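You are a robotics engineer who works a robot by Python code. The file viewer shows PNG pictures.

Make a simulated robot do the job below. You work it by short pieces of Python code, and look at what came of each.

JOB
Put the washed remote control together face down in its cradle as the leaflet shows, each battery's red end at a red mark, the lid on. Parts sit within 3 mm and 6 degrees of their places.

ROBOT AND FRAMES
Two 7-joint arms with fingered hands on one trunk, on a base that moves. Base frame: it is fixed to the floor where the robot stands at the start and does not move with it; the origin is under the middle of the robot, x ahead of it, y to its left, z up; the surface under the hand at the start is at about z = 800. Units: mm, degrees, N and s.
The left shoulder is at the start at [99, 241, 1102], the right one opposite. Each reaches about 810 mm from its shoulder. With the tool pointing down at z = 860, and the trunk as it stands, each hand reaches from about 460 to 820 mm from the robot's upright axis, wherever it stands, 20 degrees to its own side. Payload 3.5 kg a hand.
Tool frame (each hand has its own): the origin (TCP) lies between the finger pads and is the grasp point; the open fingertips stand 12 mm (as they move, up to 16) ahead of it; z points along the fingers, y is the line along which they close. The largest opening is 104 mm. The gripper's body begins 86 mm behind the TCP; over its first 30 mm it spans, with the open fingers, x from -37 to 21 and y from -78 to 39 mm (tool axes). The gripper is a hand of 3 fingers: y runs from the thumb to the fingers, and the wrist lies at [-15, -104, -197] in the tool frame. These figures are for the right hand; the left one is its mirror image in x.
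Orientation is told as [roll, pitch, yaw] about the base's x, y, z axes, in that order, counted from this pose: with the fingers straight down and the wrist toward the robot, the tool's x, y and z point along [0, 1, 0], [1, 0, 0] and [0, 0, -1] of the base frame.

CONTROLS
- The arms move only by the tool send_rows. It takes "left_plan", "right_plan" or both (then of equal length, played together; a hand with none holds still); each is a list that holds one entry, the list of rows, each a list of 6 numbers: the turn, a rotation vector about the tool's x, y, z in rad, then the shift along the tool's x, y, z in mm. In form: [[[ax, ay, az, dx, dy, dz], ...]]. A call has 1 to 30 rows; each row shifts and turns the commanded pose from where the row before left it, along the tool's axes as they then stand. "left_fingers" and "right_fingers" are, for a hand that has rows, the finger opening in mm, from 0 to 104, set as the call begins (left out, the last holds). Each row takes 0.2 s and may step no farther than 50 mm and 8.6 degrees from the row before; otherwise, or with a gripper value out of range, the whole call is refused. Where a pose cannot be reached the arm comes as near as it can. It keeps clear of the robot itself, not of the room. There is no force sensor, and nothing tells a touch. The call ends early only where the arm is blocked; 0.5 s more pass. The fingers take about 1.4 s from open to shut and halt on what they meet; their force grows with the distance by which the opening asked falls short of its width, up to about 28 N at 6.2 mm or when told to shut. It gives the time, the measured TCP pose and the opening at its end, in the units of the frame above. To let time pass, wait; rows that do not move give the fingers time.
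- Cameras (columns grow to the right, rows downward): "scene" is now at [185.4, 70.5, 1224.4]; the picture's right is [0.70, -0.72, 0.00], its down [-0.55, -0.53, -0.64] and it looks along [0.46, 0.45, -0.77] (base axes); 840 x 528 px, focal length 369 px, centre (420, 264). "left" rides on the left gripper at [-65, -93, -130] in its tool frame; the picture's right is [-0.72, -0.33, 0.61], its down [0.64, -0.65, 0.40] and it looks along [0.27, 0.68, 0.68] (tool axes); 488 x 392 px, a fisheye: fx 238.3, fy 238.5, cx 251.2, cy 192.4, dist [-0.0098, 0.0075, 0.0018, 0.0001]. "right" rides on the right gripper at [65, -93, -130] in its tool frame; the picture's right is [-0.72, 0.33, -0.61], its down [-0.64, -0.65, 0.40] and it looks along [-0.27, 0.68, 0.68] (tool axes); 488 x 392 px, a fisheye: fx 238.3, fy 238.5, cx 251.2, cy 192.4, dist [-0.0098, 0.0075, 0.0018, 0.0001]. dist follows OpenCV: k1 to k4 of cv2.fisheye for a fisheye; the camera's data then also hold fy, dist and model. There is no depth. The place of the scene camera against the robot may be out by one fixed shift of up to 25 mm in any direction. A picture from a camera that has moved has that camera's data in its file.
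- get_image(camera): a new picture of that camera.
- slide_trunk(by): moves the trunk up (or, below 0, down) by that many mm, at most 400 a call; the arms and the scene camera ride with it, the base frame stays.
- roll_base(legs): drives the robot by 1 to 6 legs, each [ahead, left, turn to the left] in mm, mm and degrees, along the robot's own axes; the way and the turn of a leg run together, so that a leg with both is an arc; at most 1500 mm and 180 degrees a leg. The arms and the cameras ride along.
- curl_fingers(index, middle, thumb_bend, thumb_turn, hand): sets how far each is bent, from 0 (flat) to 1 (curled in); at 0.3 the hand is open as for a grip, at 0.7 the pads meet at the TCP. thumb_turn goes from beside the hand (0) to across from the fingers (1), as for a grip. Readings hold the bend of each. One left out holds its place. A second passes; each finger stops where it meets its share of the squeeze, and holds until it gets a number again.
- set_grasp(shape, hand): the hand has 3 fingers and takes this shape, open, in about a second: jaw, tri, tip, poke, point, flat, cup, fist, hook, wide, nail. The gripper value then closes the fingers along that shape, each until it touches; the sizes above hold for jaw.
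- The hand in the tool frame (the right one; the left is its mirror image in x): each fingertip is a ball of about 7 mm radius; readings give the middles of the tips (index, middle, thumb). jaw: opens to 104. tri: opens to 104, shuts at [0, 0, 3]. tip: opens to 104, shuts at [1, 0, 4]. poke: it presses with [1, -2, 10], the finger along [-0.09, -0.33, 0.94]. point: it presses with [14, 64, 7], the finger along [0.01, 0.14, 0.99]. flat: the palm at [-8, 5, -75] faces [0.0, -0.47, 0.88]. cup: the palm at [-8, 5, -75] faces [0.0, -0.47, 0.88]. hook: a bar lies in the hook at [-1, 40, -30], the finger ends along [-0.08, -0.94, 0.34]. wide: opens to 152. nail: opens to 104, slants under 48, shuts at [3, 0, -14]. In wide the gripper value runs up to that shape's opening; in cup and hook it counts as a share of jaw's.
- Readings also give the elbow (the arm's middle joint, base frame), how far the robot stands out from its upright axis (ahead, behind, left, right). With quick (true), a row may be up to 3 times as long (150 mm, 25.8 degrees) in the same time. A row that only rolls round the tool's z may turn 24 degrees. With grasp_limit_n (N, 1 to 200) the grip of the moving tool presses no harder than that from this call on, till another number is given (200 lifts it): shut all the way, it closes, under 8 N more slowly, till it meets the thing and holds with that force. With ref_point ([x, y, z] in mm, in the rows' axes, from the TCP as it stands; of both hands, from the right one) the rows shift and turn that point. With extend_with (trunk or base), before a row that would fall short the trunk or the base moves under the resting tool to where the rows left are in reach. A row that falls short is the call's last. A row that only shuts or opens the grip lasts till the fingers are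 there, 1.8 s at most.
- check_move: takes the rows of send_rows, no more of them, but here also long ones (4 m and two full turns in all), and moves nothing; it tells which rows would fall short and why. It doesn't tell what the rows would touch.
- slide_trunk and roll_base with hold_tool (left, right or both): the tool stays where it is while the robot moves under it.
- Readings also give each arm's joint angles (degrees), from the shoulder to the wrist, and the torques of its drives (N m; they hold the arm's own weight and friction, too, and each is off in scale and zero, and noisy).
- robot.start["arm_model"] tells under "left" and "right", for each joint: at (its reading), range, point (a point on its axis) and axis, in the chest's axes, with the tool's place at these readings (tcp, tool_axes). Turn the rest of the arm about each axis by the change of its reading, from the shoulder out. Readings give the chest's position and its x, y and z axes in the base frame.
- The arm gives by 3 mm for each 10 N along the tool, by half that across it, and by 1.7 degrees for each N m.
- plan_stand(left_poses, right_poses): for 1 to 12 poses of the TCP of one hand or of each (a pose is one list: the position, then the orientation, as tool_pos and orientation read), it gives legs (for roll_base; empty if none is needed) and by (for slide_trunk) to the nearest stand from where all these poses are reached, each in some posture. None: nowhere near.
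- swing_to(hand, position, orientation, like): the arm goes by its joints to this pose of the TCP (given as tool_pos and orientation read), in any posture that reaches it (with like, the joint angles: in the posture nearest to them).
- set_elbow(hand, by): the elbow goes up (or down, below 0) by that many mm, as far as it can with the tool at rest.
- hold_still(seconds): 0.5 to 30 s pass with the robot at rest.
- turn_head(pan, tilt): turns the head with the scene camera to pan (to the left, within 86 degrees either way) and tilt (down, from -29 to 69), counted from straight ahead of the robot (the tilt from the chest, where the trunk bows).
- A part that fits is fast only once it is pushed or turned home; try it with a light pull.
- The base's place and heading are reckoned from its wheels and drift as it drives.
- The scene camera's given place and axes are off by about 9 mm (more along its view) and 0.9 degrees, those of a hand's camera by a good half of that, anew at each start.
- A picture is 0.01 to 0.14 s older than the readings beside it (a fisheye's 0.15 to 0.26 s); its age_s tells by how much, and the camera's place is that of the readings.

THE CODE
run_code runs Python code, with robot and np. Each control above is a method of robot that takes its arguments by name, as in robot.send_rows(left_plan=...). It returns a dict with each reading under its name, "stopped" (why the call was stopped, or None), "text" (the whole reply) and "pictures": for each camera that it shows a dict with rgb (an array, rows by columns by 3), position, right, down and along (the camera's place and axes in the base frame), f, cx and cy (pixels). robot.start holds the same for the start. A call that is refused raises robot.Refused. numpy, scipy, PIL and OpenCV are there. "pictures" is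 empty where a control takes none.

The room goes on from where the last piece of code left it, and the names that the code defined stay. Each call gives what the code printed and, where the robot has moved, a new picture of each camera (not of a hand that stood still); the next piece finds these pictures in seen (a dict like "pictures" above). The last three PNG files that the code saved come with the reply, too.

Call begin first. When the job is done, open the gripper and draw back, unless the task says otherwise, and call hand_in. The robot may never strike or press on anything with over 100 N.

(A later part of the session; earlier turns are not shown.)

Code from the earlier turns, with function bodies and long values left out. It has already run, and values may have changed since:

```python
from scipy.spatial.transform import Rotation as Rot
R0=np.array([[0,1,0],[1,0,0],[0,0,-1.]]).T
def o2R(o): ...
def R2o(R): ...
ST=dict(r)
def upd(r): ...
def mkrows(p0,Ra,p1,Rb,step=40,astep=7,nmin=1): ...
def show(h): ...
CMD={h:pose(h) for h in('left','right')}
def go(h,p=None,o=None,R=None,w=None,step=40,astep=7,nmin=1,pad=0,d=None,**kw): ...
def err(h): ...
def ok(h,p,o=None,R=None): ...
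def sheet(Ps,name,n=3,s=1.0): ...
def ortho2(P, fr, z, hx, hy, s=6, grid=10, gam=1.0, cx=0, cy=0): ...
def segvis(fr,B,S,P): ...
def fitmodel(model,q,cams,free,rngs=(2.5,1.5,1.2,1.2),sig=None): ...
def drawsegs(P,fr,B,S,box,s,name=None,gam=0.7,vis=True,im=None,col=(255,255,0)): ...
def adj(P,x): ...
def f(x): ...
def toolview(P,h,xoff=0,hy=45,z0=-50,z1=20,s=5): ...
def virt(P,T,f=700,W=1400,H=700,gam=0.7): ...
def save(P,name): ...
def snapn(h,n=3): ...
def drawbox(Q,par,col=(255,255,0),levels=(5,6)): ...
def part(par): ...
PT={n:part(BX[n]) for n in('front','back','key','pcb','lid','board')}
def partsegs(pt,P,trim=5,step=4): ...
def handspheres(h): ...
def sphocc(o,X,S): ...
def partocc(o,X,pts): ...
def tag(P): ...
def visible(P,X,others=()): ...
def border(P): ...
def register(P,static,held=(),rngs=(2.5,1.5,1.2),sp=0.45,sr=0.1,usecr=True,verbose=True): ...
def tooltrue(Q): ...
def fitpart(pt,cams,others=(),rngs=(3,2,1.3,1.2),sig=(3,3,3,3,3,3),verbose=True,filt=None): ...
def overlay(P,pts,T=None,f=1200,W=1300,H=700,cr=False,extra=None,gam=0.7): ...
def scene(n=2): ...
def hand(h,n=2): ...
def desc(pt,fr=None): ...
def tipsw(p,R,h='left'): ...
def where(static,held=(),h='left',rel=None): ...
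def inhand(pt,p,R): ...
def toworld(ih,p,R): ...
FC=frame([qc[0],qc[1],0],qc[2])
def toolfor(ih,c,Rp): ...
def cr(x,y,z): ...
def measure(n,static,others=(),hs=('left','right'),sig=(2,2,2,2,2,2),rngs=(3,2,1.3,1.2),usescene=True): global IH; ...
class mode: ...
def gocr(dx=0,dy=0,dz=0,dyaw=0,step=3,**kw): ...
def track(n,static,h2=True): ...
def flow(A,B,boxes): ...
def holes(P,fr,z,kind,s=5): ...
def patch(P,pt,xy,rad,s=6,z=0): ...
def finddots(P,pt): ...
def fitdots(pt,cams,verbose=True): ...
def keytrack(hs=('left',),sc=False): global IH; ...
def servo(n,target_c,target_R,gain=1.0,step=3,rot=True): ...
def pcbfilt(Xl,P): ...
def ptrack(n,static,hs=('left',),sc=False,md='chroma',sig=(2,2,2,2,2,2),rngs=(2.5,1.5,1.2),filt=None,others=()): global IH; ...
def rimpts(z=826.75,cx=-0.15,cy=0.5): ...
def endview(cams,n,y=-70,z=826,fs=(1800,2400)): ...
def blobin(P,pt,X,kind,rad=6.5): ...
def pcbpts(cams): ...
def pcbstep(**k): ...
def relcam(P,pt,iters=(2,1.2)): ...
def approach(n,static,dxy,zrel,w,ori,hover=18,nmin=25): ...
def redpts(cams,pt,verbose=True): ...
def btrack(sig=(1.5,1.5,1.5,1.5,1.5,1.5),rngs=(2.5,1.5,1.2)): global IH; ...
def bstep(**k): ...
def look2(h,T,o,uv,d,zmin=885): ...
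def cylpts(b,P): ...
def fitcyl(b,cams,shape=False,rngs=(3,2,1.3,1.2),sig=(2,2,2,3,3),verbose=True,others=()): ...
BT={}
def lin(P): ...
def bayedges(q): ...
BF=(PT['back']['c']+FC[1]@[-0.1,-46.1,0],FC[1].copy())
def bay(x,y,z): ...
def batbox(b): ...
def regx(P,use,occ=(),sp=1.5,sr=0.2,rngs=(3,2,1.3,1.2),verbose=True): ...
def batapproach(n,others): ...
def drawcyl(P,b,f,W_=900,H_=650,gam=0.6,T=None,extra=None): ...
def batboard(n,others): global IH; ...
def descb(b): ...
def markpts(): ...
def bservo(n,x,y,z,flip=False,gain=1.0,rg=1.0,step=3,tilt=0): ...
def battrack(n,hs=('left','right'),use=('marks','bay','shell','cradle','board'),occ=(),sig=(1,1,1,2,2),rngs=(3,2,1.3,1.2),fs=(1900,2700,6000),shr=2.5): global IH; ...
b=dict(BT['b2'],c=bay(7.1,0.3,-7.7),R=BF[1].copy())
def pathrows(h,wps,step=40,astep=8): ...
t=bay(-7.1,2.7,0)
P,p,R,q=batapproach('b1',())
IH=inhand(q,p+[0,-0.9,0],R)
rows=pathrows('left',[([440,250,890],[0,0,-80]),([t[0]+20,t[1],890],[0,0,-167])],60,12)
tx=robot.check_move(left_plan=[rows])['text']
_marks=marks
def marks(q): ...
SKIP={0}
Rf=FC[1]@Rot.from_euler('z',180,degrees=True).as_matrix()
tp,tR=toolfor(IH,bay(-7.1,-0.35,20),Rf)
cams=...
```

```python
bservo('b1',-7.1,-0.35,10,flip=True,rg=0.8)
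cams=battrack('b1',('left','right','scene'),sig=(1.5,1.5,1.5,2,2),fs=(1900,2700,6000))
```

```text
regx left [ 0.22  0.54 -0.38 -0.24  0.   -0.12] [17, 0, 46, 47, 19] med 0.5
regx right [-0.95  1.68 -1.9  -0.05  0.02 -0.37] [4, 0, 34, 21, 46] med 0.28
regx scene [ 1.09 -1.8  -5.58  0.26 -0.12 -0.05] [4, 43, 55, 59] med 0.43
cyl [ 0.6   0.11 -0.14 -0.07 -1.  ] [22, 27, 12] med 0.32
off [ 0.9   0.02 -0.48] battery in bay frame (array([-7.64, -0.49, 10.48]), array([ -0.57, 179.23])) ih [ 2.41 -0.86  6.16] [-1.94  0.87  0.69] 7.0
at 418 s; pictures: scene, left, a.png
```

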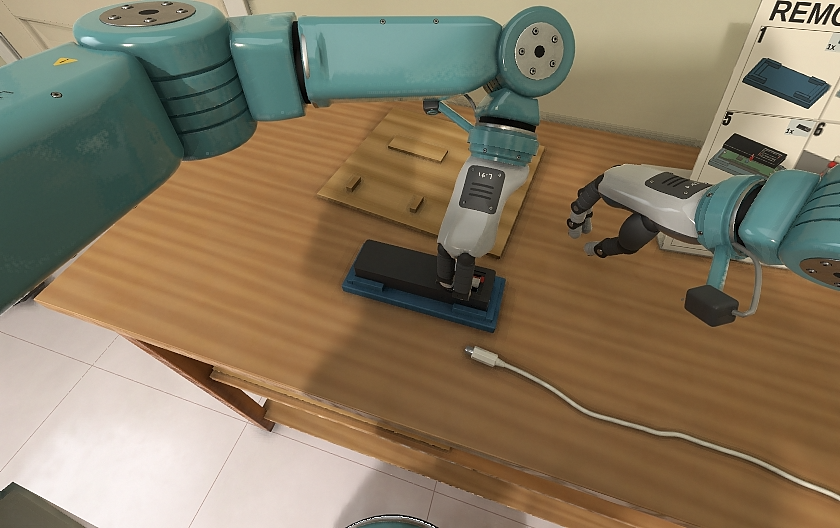

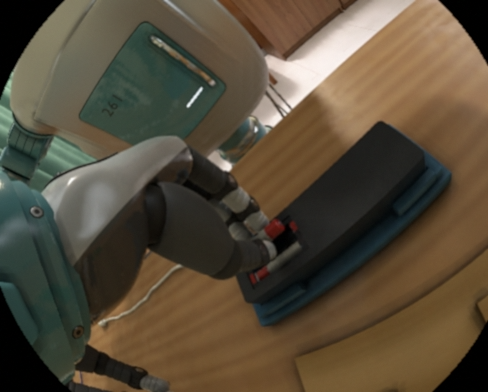

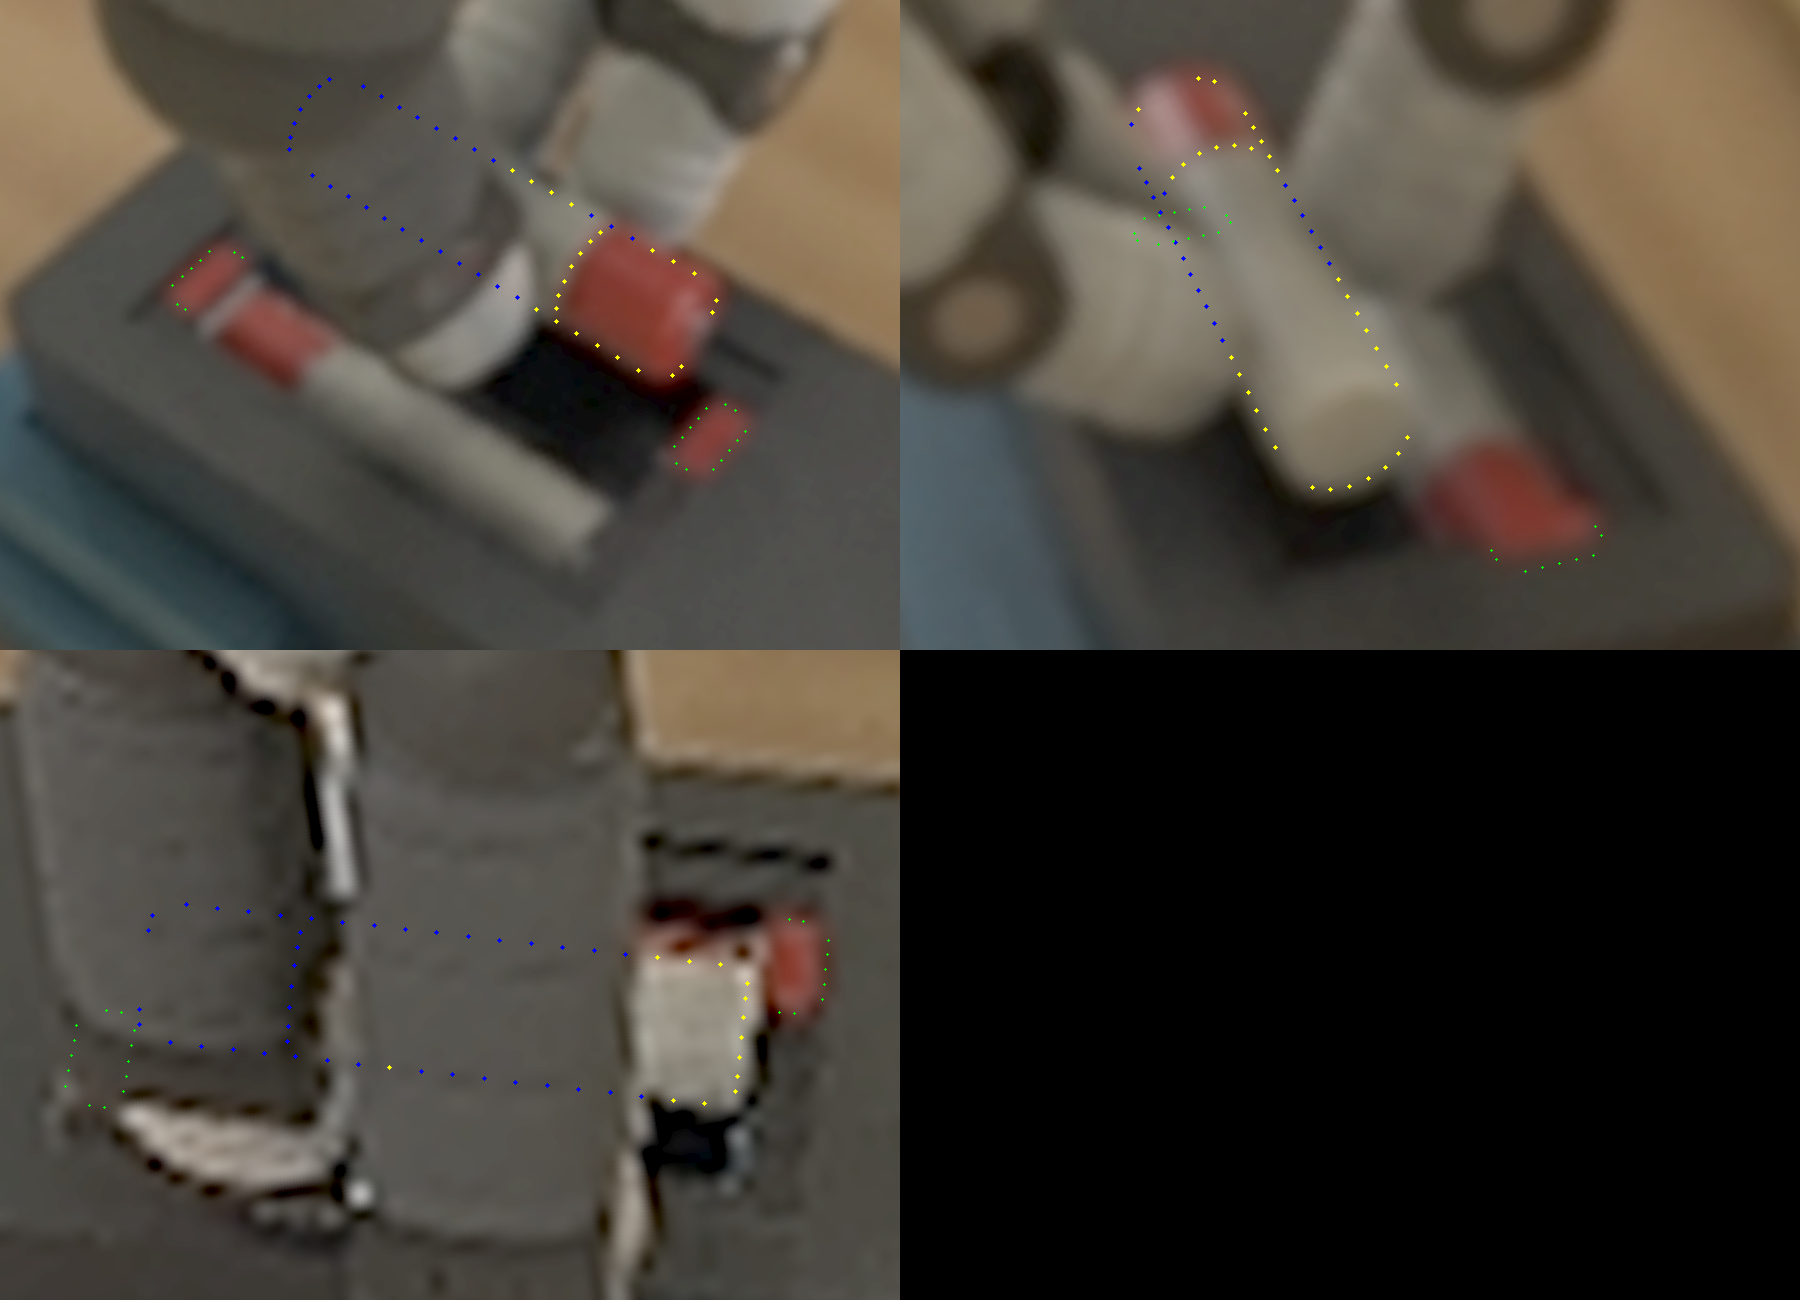

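```python
bservo('b1',-7.2,-0.4,7.2,flip=True,rg=0.4,gain=0.8)
cams=battrack('b1',('left','right','scene'),sig=(1,1,1,1.5,1.5),fs=(1900,2700,6000))
e=BF[1].T@(BT['b1']['c']-bay(-7.1,-0.4,0))
if abs(e[1])>0.3 or abs(e[0])>0.5:
    gocr(-e[0]*0.6,-e[1]*0.6,0); cams=battrack('b1',('left','right','scene'),sig=(1,1,1,1.5,1.5),fs=(1900,2700,6000))
e=BF[1].T@(BT['b1']['c']-bay(-7.1,-0.4,0)); print(e)
if abs(e[1])<0.45 and abs(e[0])<0.7:
    go('left',w=17); upd(robot.hold_still(seconds=0.5)); go('left',d=[0,0,35],step=5); print('released')
    cams=[regx(hand(h,2),('shell','cradle','board')) for h in('left','right')]+[regx(scene(),('shell','cradle','board'),sp=3,sr=0.4)]
    b=dict(BT['b1'],c=bay(-7.1,-0.3,-7.5),R=Rf)
    sheet([drawcyl(P,b,f,T=bay(0,0,-3)) for P,f in zip(cams,(2100,2700,6000))],'b.png',n=2)
```

```text
regx left [ 0.94 -0.28 -0.47  0.08  0.04 -0.31] [16, 3, 45, 46, 19] med 0.55
regx right [-0.7   1.64 -2.85  0.07  0.03 -0.29] [4, 0, 35, 21, 44] med 0.22
regx scene [ 0.23 -1.63 -5.91  0.24 -0.22 -0.08] [4, 42, 54, 59] med 0.43
cyl [-0.36  0.14  0.17  0.05  0.93] [21, 32, 13] med 0.31
off [ 1.32  0.13 -0.95] battery in bay frame (array([-6.52, -0.5 ,  6.88]), array([  -0.76, -179.94])) ih [ 2.55 -1.22  5.99] [-1.87  0.9   1.62] 7.0
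regx left [ 1.01 -0.23 -0.42  0.1  -0.   -0.31] [16, 4, 45, 45, 19] med 0.54
regx right [-0.88  1.61 -2.61  0.04  0.02 -0.33] [4, 0, 34, 23, 45] med 0.22
regx scene [ 0.05 -1.65 -5.99  0.25 -0.25 -0.09] [4, 42, 54, 60] med 0.4
cyl [ 0.15  0.02 -0.11  0.21 -0.12] [22, 33, 12] med 0.31
off [ 1.72  0.31 -0.96] battery in bay frame (array([-6.58, -0.38,  6.76]), array([ -0.56, 179.94])) ih [ 2.57 -1.07  6.1 ] [-1.66  0.9   1.5 ] 7.0
[0.52 0.02 6.76]
released
regx left [-1.12 -2.32 -3.45  0.01 -0.   -0.28] [52, 38, 17] med 0.21
regx right [ 0.13  2.22 -4.03  0.17  0.08 -0.21] [41, 39, 48] med 0.29
regx scene [-0.01 -0.93 -5.88  0.13 -0.29 -0.07] [49, 55, 69] med 0.32
at 425 s; pictures: scene, left, a.png, b.png
```

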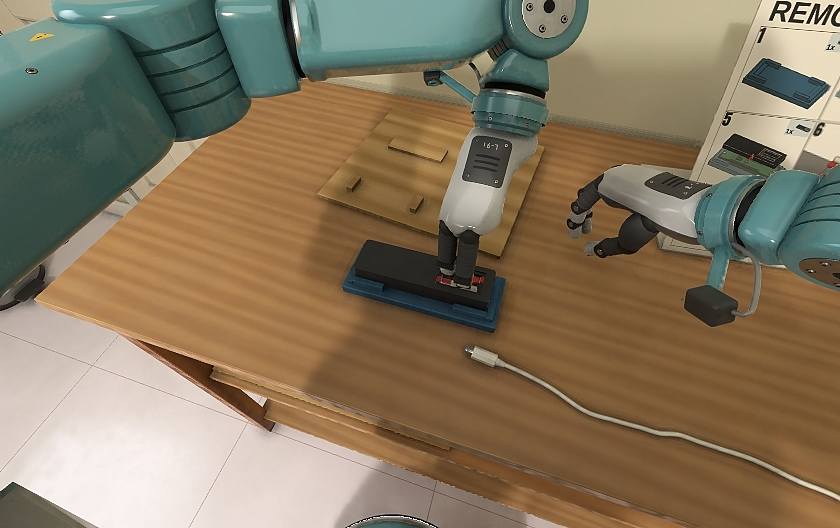

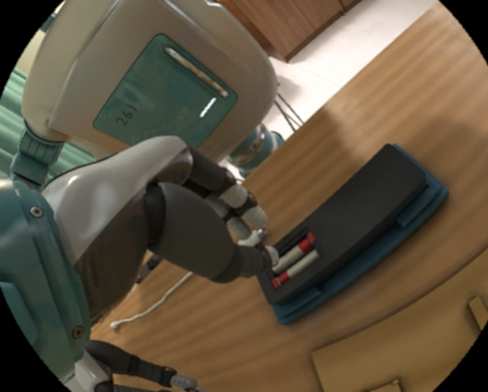

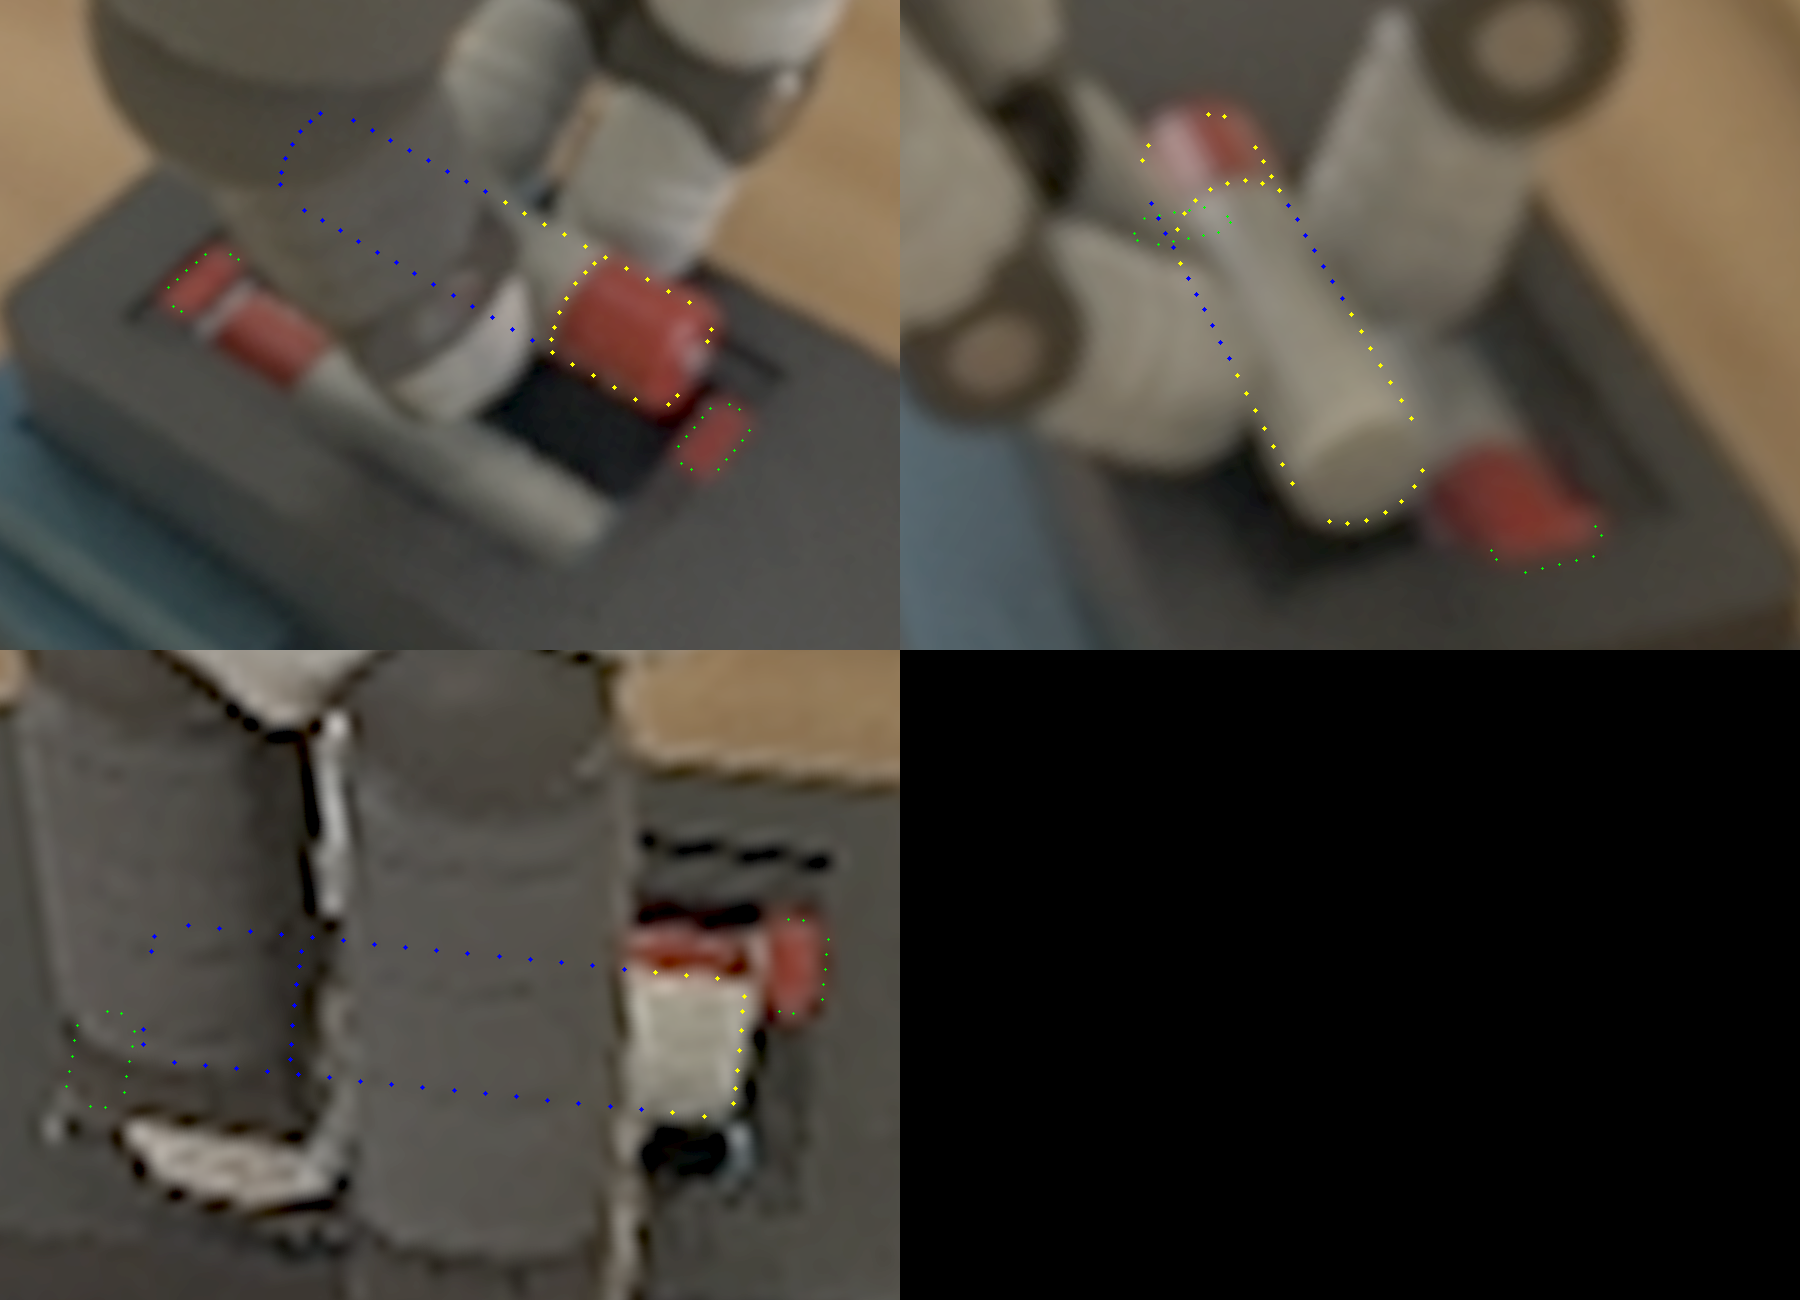

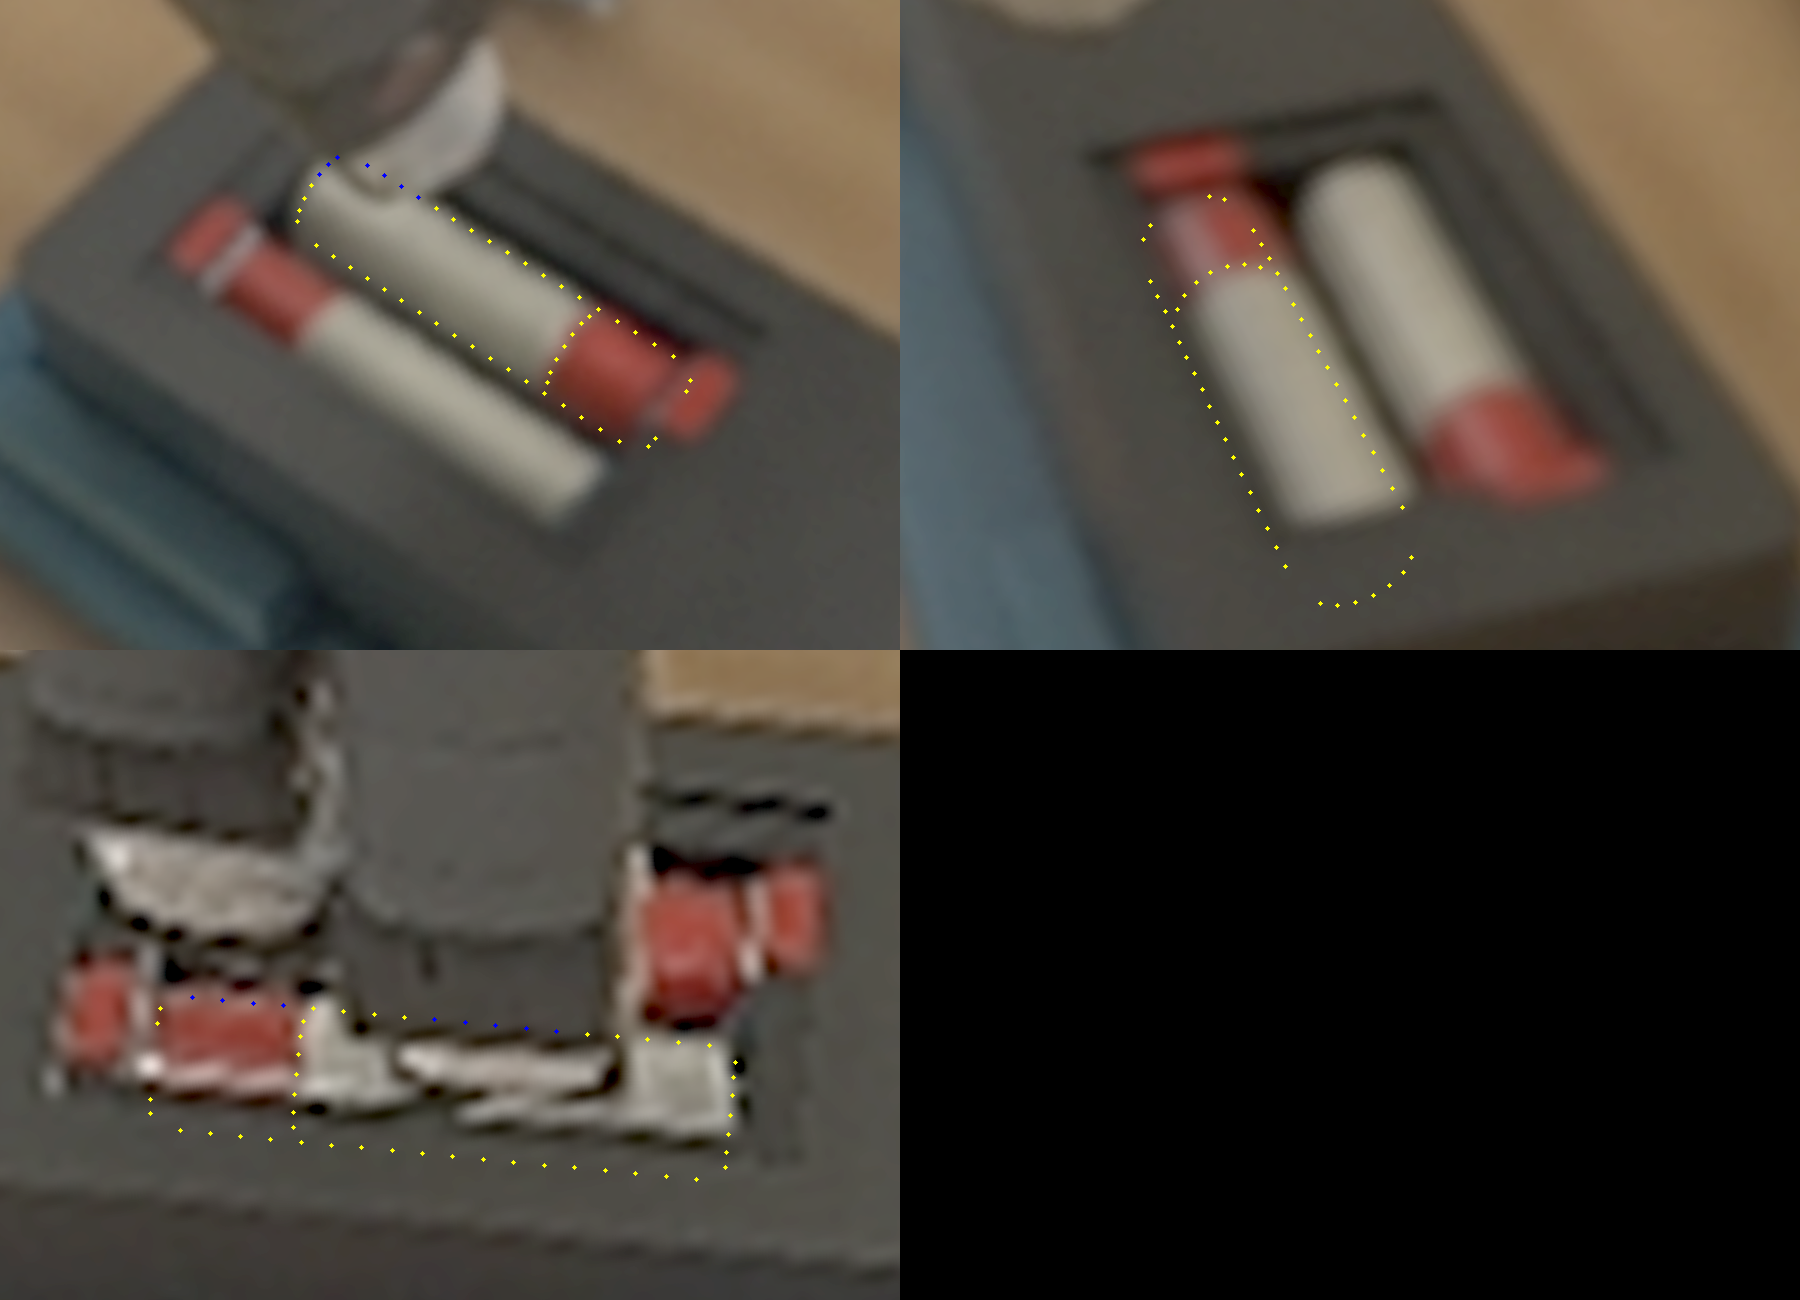

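```python
camsR=cams
go('left',[420,245,895],[0,0,-165],step=15)
go('right',[470,40,920],[0,-10,42],step=25,astep=5)
go('left',[440,260,895],[0,0,-80],step=15,astep=6)
go('left',[450,280,895],[0,0,10],step=15,astep=6); show('left')
W2=[]
for p,o in(([478,312,865],[0,0,13]),([420,330,885],[0,10,13])):
    if ok('left',p,o): go('left',p,o,step=15); W2.append(regx(hand('left',3),('marks','shell','cradle','board','lid')))
W2.append(regx(scene(3),('marks','shell','cradle','board','lid'),sp=3,sr=0.4))
walls=[dict(c=bay(s*19,0,-1.8),R=BF[1],W=11,L=70,H=12) for s in(1,-1)]+[dict(c=bay(0,s*28.5,-1.8),R=BF[1],W=40,L=9.5,H=12) for s in(1,-1)]
for n,x,Rb in(('b2',7.1,BF[1]),('b1',-7.1,Rf)):
    b=dict(BT[n],c=bay(x,0,-7.5),R=Rb.copy()); BT[n]=fitcyl(b,W2+camsR[1:2],sig=(1,1,2,3,3),others=walls); print(n,descb(BT[n]))
sheet([ortho2(P,BF,BF[0][2]-3,22,36,12,gam=0.6,grid=5) for P in W2],'a.png',n=2)
```

```text
left t 434.6 pos [451.6, 281.7, 895.8] ori [0.1, -0.1, 10.4] w 14.7 q [110.4, 35.4, -100.8, 119.0, 54.9, -80.2, 91.2]
regx left [ 0.5  -0.36 -0.98  0.08 -0.02 -0.09] [23, 65, 43, 52, 77] med 0.36
regx left [ 0.04 -4.66 -1.28  1.21 -0.05 -0.08] [18, 84, 53, 52, 53] med 0.36
regx scene [-2.07 -1.29 -6.33  0.15 -0.54 -0.06] [18, 63, 55, 54, 82] med 0.31
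cyl [ 0.33 -0.11 -0.4  -0.03  0.28] [40, 36, 38, 37] med 0.15
b2 (array([ 7.43, -0.11, -7.9 ]), array([-0.03,  0.28]))
cyl [-1.02  0.3  -1.09 -1.55  0.74] [36, 48, 29, 25] med 0.26
b1 (array([-6.08, -0.3 , -8.59]), array([  -1.55, -179.26]))
at 438 s; pictures: scene, right, left, a.png
```

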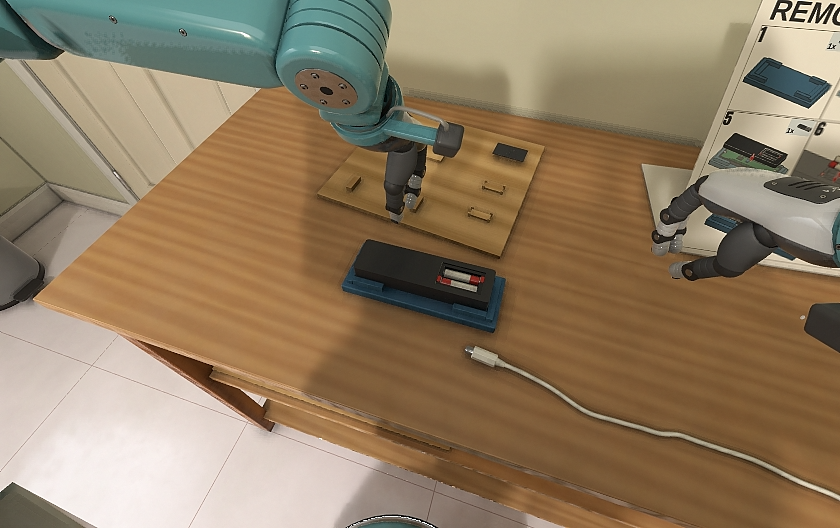

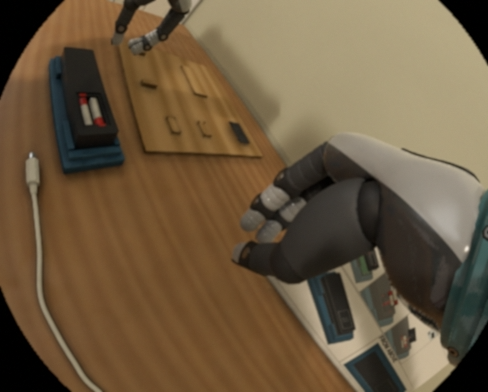

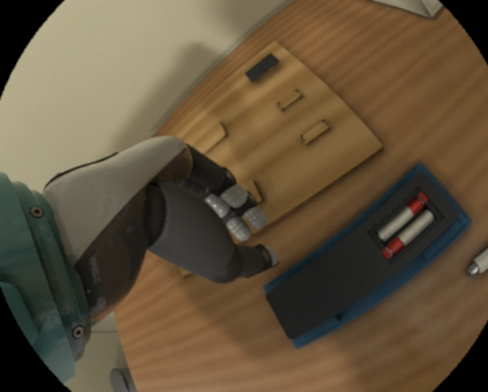

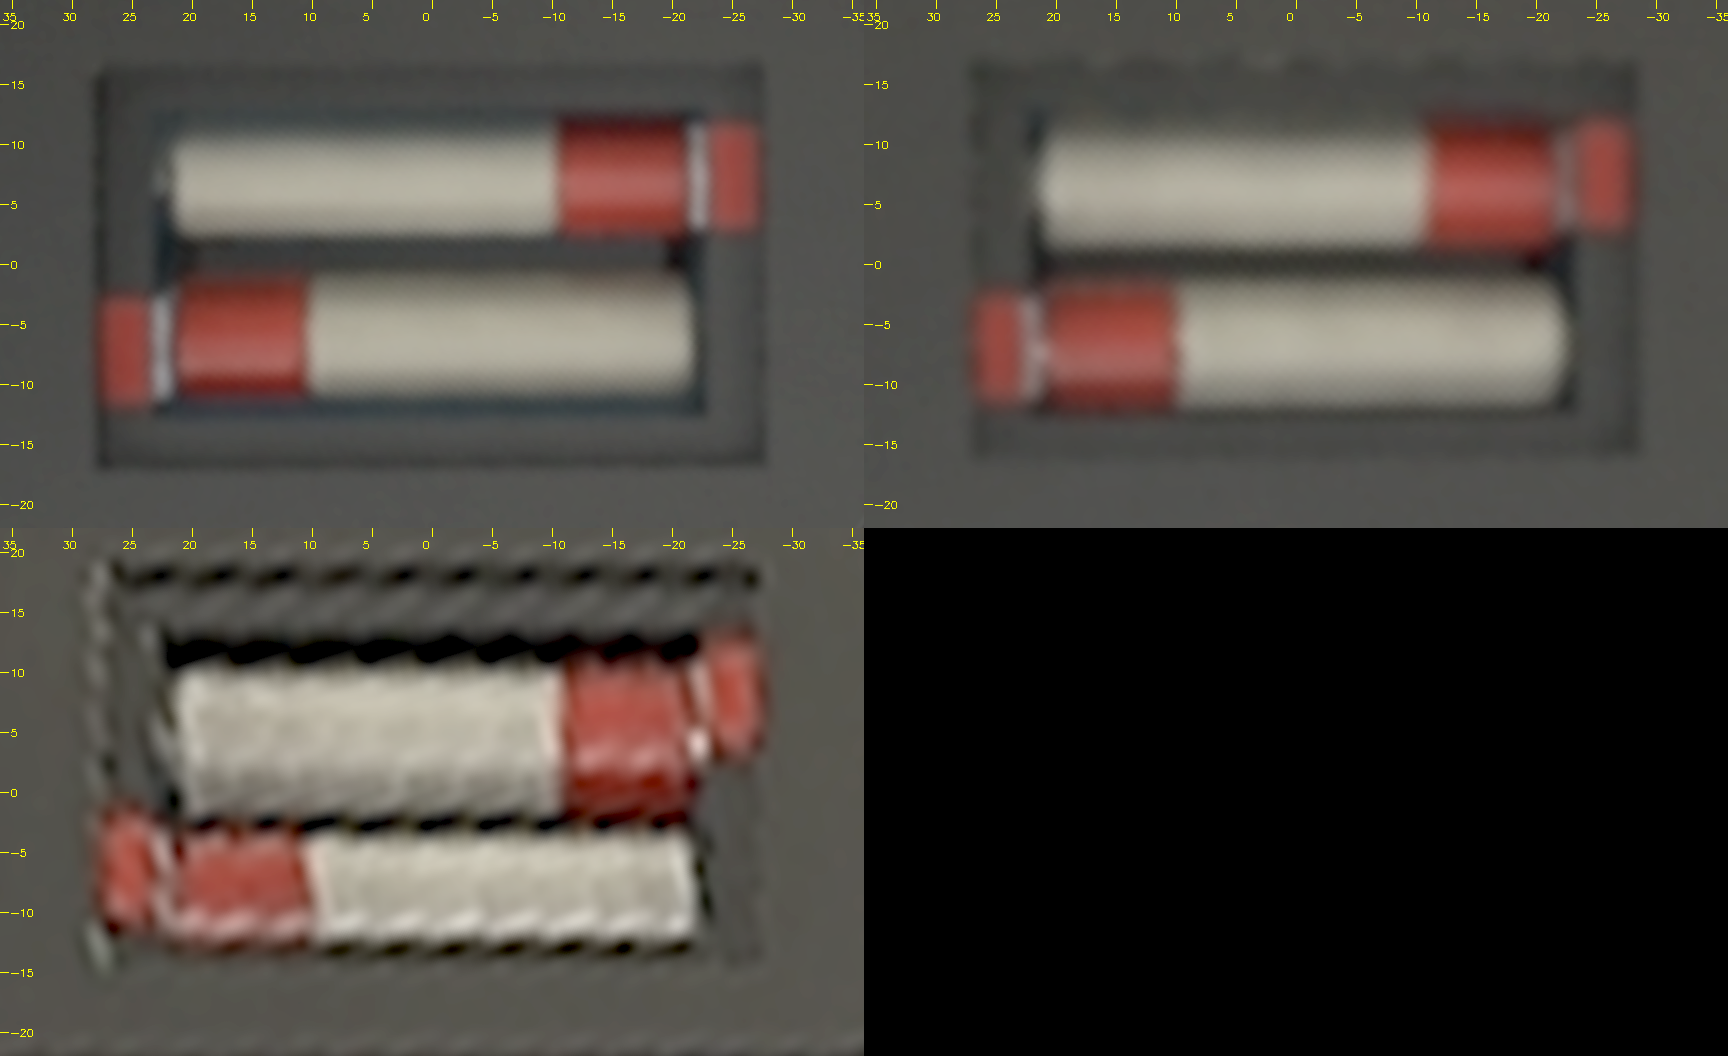

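```python
print(CMD)
print(PT['lid'])
for z in (875,820):
    print(ok('left',[680,278,z],[0,-1.1,6.2]))
    print(ok('left',[680,278,z],[0,-10,6.2]))
P=scene()
P=regx(P,use=('marks','bay','shell','cradle','board','lid'),sp=3,sr=0.4)
save(overlay(P,[PT['lid'],PT['board']],f=2500),'a.png')
save(P['rgb'],'b.png')
```

```text
{'left': (array([420., 330., 885.]), array([[-0.22,  0.96, -0.17],
       [ 0.97,  0.22, -0.04],
       [ 0.  , -0.17, -0.98]])), 'right': (array([470.,  40., 920.]), array([[-0.67,  0.73,  0.13],
       [ 0.74,  0.66,  0.12],
       [ 0.  ,  0.17, -0.98]]))}
{'c': array([680.23, 278.28, 816.37]), 'R': array([[ 0.99, -0.11,  0.  ],
       [ 0.11,  0.99,  0.  ],
       [ 0.  ,  0.  ,  1.  ]]), 'W': np.float64(31.693451120944605), 'L': np.float64(53.37385525944452), 'H': np.float64(1.429373920888338)}
True
True
True
True
regx scene [-2.03 -1.17 -6.3   0.13 -0.54 -0.06] [18, 12, 63, 54, 54, 83] med 0.31
at 438 s; pictures: scene, a.png, b.png
```

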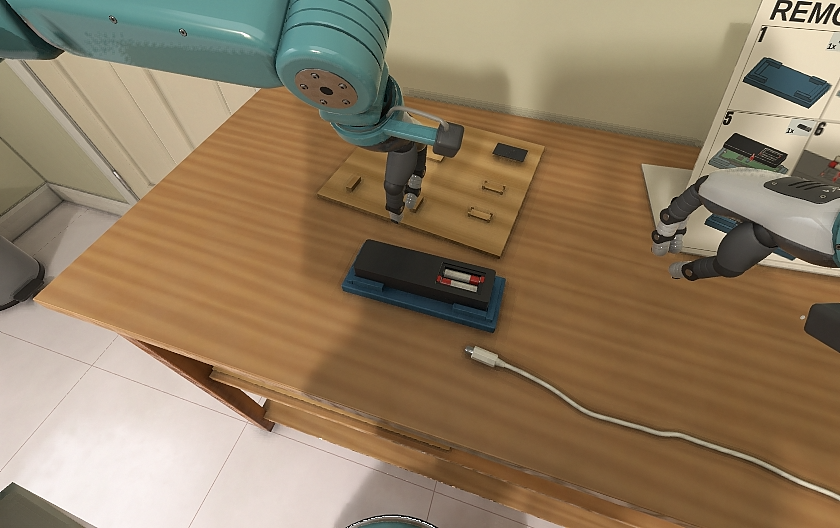

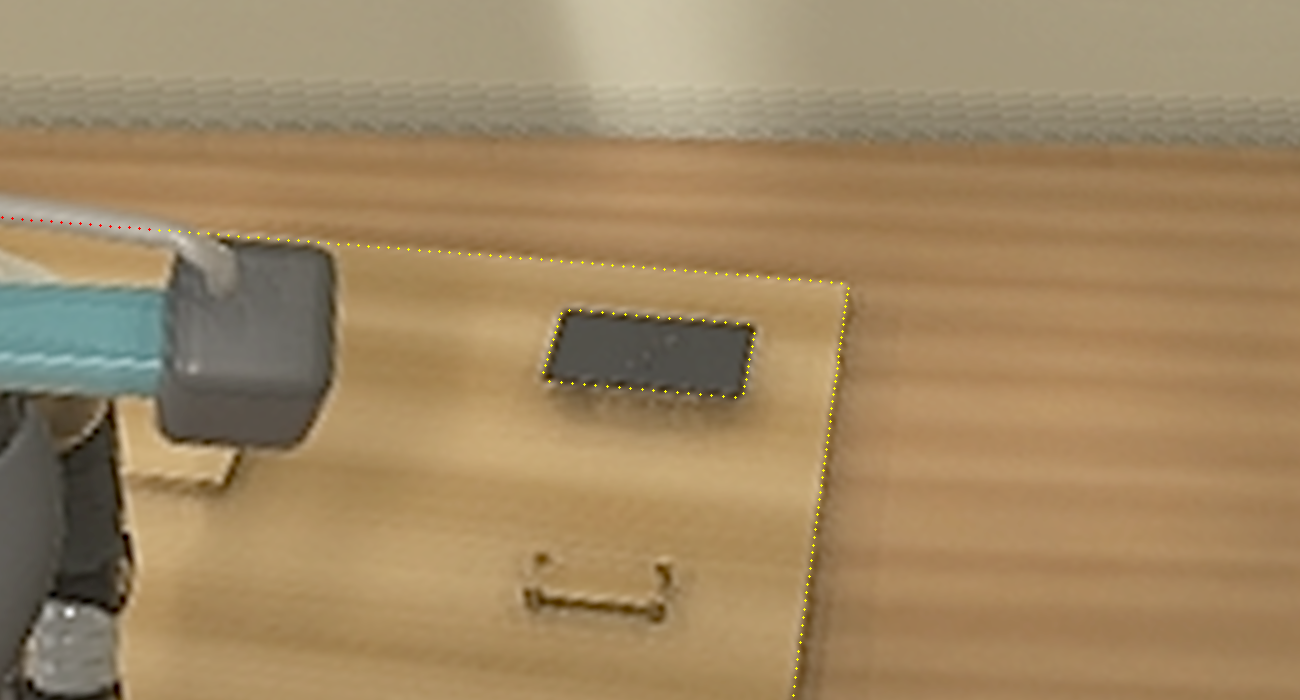

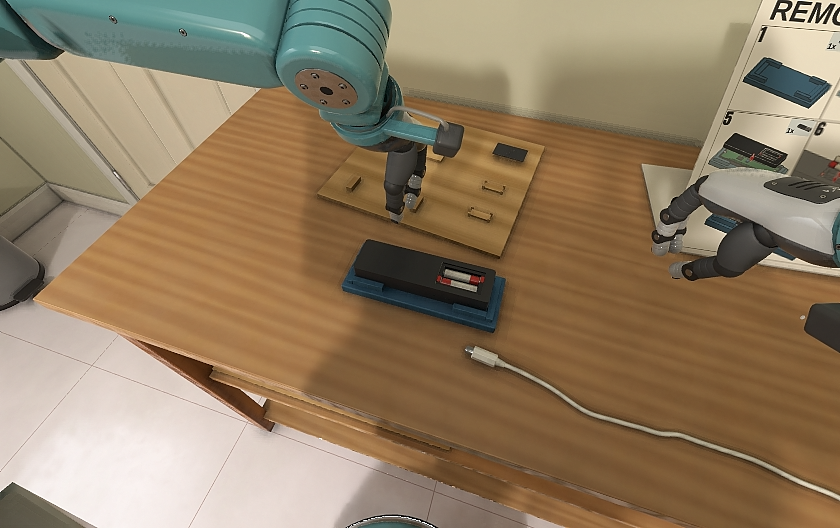

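```python
go('left',[600,290,885],[0,-1.1,6.2],w=40,step=30,astep=5)
go('left',[680,276,860],[0,-1.1,6.2],step=20)
P,p,R=where(['board','lid'],rel=PT['lid'])
k=fitpart(PT['lid'],[P],sig=(2,2,1,.1,.1,2))
save(overlay(P,[k],f=1500,gam=0.55),'a.png')
save(ortho2(P,(k['c'],k['R']),k['c'][2],25,35,s=12,gam=0.5),'b.png')
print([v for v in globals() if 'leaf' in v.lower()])
import os; print(os.getcwd(), sorted(os.listdir('.'))[:100])
```

```text
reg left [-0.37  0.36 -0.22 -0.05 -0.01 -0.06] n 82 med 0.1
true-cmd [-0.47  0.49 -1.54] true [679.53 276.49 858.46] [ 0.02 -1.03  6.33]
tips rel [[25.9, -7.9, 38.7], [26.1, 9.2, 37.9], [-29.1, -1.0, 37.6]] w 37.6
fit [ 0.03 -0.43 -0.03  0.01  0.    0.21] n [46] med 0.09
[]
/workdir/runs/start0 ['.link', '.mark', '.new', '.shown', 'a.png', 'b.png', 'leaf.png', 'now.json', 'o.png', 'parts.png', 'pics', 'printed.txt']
at 442 s; pictures: scene, left, a.png, b.png
```

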